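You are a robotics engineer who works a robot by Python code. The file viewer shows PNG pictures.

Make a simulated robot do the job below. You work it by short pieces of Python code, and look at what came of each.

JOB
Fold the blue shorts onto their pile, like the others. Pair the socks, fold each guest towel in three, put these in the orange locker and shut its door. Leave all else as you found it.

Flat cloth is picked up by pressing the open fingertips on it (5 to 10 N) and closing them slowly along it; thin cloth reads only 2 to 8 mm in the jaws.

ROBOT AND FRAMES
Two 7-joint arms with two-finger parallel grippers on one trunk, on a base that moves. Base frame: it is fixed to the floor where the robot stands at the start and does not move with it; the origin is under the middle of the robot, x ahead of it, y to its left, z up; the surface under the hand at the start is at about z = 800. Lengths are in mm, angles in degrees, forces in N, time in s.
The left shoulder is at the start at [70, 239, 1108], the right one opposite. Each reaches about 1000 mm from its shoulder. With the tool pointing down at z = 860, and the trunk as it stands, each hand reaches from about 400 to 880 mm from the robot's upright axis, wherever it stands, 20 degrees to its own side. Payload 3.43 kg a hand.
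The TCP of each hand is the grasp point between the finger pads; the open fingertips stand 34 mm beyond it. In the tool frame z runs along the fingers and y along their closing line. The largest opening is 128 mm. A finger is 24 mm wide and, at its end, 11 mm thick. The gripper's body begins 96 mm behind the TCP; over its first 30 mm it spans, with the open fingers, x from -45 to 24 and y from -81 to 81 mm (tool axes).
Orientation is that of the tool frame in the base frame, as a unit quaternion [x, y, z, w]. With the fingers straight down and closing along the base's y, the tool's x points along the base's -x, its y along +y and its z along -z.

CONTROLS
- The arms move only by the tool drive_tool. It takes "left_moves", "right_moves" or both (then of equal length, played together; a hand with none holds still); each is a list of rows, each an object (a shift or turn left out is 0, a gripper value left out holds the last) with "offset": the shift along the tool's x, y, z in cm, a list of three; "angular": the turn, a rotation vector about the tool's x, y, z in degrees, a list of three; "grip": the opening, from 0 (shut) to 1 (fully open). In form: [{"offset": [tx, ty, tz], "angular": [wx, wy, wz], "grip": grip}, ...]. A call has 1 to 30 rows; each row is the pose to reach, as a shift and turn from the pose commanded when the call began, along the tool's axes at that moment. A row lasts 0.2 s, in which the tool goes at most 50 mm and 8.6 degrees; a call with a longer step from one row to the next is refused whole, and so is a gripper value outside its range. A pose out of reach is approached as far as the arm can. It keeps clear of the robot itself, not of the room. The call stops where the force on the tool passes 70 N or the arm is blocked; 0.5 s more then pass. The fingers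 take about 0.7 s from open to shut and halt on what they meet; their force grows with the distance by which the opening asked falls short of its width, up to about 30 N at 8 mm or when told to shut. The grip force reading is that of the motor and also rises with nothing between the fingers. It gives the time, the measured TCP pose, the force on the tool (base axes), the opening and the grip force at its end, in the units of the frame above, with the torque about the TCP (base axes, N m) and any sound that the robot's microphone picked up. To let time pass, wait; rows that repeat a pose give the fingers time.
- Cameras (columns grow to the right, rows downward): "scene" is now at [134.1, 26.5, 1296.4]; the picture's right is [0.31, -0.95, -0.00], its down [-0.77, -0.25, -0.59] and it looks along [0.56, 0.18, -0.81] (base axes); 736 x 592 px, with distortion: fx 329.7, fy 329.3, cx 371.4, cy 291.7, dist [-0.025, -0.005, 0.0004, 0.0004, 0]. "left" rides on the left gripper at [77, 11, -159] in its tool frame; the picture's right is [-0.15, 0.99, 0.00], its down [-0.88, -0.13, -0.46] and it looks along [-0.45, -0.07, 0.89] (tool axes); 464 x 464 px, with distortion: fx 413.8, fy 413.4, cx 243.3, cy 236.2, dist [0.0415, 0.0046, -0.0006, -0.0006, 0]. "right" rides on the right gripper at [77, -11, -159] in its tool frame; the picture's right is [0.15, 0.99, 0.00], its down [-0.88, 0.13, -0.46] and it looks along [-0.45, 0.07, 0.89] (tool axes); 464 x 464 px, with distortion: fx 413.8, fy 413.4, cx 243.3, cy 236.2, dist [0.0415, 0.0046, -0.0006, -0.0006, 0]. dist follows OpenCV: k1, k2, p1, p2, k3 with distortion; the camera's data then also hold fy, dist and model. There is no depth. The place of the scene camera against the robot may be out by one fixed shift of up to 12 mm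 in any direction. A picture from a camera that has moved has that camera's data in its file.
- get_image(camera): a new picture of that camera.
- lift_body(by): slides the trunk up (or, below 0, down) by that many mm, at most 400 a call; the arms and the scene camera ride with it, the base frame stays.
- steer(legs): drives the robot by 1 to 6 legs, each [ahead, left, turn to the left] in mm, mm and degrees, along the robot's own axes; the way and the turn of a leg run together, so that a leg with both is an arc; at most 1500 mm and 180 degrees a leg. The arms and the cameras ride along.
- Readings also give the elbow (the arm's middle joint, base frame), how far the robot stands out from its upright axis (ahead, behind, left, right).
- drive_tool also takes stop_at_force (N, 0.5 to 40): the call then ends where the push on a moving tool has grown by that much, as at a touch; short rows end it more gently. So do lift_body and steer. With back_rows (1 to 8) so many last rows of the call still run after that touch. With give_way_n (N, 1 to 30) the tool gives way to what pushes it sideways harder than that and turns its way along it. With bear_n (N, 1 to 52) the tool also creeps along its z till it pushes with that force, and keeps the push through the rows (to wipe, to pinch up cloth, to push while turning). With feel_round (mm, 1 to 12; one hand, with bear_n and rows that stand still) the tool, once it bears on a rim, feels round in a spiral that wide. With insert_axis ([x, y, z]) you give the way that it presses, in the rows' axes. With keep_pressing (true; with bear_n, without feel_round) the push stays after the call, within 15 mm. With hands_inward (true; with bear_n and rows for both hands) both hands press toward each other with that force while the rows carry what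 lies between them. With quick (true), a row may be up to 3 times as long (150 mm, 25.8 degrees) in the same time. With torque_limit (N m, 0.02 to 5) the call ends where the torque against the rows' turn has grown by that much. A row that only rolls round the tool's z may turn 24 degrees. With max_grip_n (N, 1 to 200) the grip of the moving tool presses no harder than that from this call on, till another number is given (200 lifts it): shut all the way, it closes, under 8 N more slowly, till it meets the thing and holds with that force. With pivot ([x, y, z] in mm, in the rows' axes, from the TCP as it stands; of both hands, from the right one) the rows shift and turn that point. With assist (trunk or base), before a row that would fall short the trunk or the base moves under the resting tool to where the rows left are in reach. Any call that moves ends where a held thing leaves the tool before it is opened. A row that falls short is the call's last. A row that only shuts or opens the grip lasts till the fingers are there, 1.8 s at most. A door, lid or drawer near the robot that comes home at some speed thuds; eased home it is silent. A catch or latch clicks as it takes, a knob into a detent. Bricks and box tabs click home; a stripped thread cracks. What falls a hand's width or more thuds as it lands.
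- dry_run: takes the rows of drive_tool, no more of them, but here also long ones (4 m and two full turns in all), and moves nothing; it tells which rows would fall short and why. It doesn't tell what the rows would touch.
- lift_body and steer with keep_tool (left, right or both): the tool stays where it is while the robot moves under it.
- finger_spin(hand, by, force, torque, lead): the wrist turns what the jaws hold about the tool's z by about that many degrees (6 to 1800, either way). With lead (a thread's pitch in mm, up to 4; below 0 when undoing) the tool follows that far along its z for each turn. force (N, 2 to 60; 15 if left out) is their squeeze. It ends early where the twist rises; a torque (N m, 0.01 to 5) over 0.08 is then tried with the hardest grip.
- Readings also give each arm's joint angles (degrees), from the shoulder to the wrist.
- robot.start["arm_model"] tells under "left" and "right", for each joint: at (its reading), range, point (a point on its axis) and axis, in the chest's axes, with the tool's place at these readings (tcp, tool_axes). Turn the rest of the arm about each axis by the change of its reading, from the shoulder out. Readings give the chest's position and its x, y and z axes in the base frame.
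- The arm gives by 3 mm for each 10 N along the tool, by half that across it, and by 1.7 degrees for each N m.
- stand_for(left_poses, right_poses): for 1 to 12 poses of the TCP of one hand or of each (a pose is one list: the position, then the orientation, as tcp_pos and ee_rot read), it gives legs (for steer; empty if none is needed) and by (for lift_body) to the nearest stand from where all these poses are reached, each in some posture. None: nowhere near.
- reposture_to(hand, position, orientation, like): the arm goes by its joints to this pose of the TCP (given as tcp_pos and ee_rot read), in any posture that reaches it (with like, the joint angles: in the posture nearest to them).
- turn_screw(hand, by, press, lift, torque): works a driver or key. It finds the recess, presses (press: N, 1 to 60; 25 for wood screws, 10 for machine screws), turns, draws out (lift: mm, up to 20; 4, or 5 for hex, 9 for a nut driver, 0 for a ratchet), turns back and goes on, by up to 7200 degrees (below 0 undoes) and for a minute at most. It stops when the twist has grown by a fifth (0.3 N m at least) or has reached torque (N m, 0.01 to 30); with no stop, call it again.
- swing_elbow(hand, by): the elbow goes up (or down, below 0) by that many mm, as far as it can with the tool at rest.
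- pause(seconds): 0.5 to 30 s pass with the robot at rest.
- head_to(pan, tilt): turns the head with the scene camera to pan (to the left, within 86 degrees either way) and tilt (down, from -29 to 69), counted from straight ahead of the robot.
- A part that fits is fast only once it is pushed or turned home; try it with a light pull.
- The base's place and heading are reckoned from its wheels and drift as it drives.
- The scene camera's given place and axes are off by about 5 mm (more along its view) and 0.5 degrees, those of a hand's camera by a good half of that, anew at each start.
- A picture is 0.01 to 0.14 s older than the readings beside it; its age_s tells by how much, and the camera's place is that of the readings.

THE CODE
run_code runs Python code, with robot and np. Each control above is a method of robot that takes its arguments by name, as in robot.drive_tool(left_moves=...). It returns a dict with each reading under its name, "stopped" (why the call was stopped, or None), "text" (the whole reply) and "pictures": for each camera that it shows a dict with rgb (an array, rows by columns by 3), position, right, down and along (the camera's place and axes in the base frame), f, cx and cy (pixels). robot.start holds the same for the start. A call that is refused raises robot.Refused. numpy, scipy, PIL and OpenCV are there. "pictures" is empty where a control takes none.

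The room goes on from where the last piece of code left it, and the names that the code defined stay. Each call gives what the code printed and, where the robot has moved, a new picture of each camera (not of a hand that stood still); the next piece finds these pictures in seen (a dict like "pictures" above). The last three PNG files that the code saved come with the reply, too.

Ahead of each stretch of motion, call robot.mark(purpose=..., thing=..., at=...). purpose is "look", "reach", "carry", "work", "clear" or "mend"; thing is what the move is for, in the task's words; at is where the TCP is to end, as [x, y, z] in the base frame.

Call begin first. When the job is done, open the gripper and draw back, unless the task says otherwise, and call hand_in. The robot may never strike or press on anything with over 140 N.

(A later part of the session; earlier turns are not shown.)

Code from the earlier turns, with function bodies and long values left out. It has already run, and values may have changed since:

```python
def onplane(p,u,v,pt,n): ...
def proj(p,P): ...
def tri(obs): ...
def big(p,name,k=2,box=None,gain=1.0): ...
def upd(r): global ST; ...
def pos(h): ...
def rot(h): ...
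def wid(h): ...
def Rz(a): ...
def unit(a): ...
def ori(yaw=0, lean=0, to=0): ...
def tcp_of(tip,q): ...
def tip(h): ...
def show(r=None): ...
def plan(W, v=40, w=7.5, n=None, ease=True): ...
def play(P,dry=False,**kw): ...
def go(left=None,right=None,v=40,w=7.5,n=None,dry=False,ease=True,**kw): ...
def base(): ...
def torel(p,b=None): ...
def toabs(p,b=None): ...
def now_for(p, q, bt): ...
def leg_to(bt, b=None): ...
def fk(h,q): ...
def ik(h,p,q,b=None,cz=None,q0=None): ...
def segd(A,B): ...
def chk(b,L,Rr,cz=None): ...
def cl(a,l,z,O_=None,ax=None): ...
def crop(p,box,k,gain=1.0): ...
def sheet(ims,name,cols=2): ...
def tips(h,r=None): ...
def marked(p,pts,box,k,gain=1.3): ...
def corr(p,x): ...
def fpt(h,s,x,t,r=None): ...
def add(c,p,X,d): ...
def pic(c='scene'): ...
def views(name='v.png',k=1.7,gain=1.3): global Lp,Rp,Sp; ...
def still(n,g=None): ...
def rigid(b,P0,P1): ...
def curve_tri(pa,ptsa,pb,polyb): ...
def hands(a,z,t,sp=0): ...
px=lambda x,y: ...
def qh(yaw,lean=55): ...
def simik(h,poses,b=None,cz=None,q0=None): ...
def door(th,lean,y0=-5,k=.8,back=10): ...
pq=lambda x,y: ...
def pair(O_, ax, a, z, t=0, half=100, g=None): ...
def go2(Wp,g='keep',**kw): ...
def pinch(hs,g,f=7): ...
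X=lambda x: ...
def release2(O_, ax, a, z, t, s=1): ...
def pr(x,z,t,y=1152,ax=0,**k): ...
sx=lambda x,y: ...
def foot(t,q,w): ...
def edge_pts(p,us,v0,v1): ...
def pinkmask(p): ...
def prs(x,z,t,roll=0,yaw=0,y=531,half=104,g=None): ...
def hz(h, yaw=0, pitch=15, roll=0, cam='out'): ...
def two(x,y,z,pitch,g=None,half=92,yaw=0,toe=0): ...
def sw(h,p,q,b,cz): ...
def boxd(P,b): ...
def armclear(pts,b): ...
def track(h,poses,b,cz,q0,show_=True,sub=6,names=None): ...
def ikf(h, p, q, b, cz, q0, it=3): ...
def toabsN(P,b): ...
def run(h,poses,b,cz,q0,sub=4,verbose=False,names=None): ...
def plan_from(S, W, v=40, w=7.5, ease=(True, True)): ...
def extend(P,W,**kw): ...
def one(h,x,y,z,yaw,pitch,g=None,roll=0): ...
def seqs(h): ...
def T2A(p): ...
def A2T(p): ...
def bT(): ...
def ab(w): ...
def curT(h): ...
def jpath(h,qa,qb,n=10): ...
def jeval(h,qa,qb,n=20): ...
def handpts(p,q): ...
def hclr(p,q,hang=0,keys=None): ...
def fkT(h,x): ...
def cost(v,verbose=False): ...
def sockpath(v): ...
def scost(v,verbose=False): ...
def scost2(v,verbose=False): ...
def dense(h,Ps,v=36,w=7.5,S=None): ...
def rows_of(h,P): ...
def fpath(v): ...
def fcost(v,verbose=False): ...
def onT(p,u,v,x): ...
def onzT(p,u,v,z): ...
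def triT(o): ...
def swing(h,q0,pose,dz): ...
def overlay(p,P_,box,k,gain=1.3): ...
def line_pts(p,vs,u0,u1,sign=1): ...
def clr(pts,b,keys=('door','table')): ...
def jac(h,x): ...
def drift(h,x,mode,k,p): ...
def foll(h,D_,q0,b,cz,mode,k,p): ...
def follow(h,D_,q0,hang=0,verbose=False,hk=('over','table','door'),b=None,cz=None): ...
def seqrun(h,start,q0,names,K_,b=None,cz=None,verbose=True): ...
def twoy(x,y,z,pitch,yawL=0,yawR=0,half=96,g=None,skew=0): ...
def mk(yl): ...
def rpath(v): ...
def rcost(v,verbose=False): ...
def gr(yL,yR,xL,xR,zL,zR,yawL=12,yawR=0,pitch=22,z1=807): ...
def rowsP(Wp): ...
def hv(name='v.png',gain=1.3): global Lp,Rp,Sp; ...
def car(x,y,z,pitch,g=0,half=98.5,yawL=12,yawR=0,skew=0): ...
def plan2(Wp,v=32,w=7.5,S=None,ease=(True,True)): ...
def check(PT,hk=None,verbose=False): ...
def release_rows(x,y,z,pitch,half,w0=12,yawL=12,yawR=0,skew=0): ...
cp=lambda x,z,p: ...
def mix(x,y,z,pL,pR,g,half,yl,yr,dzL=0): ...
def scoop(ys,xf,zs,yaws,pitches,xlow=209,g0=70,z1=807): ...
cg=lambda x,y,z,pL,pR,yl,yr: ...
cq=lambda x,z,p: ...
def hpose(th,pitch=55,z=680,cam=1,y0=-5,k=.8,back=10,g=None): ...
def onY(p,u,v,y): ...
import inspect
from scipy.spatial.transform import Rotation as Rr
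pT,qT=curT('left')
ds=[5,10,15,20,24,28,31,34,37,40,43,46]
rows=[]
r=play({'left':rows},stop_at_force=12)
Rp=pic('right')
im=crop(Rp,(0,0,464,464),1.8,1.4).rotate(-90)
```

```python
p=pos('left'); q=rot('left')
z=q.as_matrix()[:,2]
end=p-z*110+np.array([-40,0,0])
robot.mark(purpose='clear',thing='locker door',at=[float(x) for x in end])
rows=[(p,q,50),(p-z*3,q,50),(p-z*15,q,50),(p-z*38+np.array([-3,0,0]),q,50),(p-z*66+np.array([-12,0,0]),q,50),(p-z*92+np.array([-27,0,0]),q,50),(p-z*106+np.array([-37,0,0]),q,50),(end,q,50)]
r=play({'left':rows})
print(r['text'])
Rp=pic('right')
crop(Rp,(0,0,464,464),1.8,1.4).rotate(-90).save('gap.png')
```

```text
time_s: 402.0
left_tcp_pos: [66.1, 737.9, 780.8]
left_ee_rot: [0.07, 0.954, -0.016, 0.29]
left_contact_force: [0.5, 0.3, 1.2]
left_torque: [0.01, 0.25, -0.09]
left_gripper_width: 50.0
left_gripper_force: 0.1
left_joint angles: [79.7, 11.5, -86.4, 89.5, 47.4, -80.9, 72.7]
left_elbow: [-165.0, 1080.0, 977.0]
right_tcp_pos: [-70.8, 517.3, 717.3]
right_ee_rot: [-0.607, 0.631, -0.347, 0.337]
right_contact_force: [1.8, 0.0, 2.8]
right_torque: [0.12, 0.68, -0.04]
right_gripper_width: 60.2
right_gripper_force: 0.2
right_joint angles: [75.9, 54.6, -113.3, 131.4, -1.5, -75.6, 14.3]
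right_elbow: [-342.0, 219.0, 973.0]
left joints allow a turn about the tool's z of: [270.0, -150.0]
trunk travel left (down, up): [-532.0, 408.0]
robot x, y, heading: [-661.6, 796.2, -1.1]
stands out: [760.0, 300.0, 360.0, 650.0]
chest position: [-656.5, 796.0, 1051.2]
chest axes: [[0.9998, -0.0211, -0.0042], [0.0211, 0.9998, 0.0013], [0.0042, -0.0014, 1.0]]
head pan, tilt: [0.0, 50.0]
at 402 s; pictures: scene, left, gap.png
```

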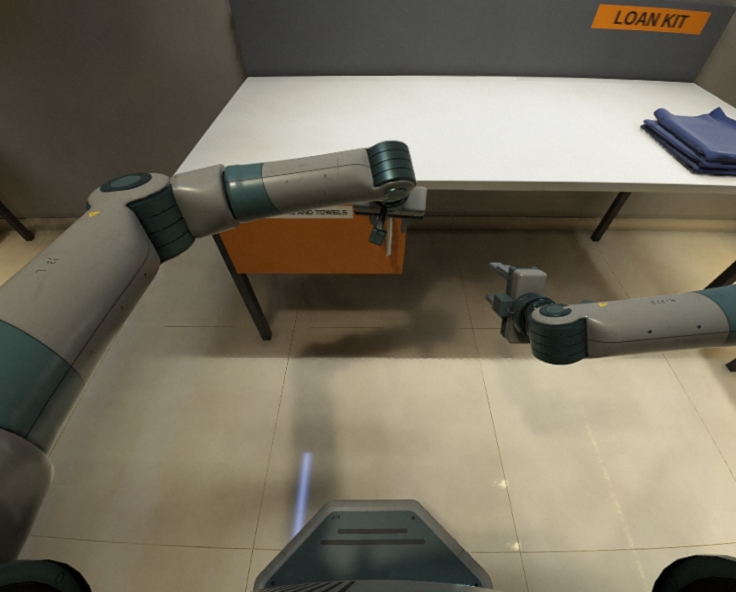

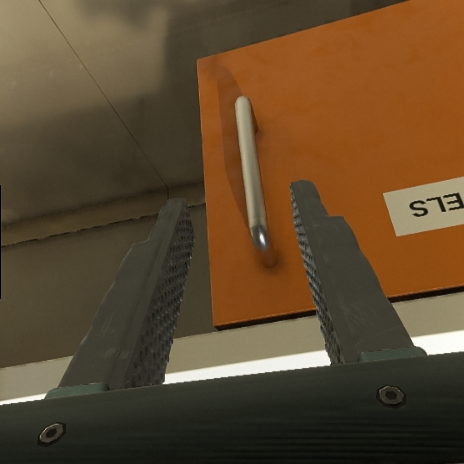

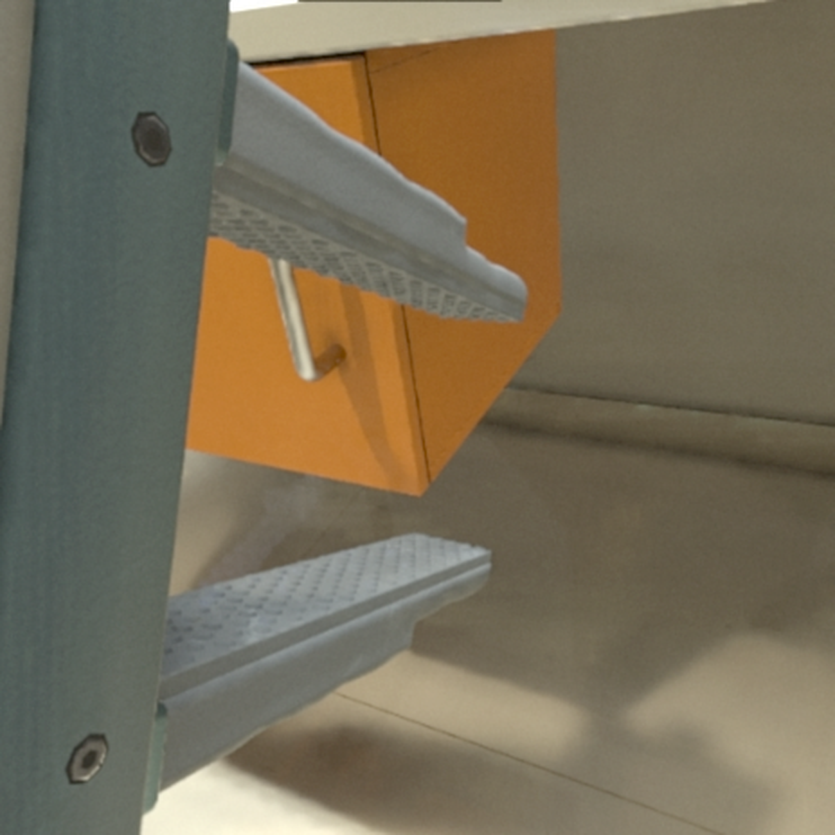

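Request:
hand_in()

```text
Handed in.
```

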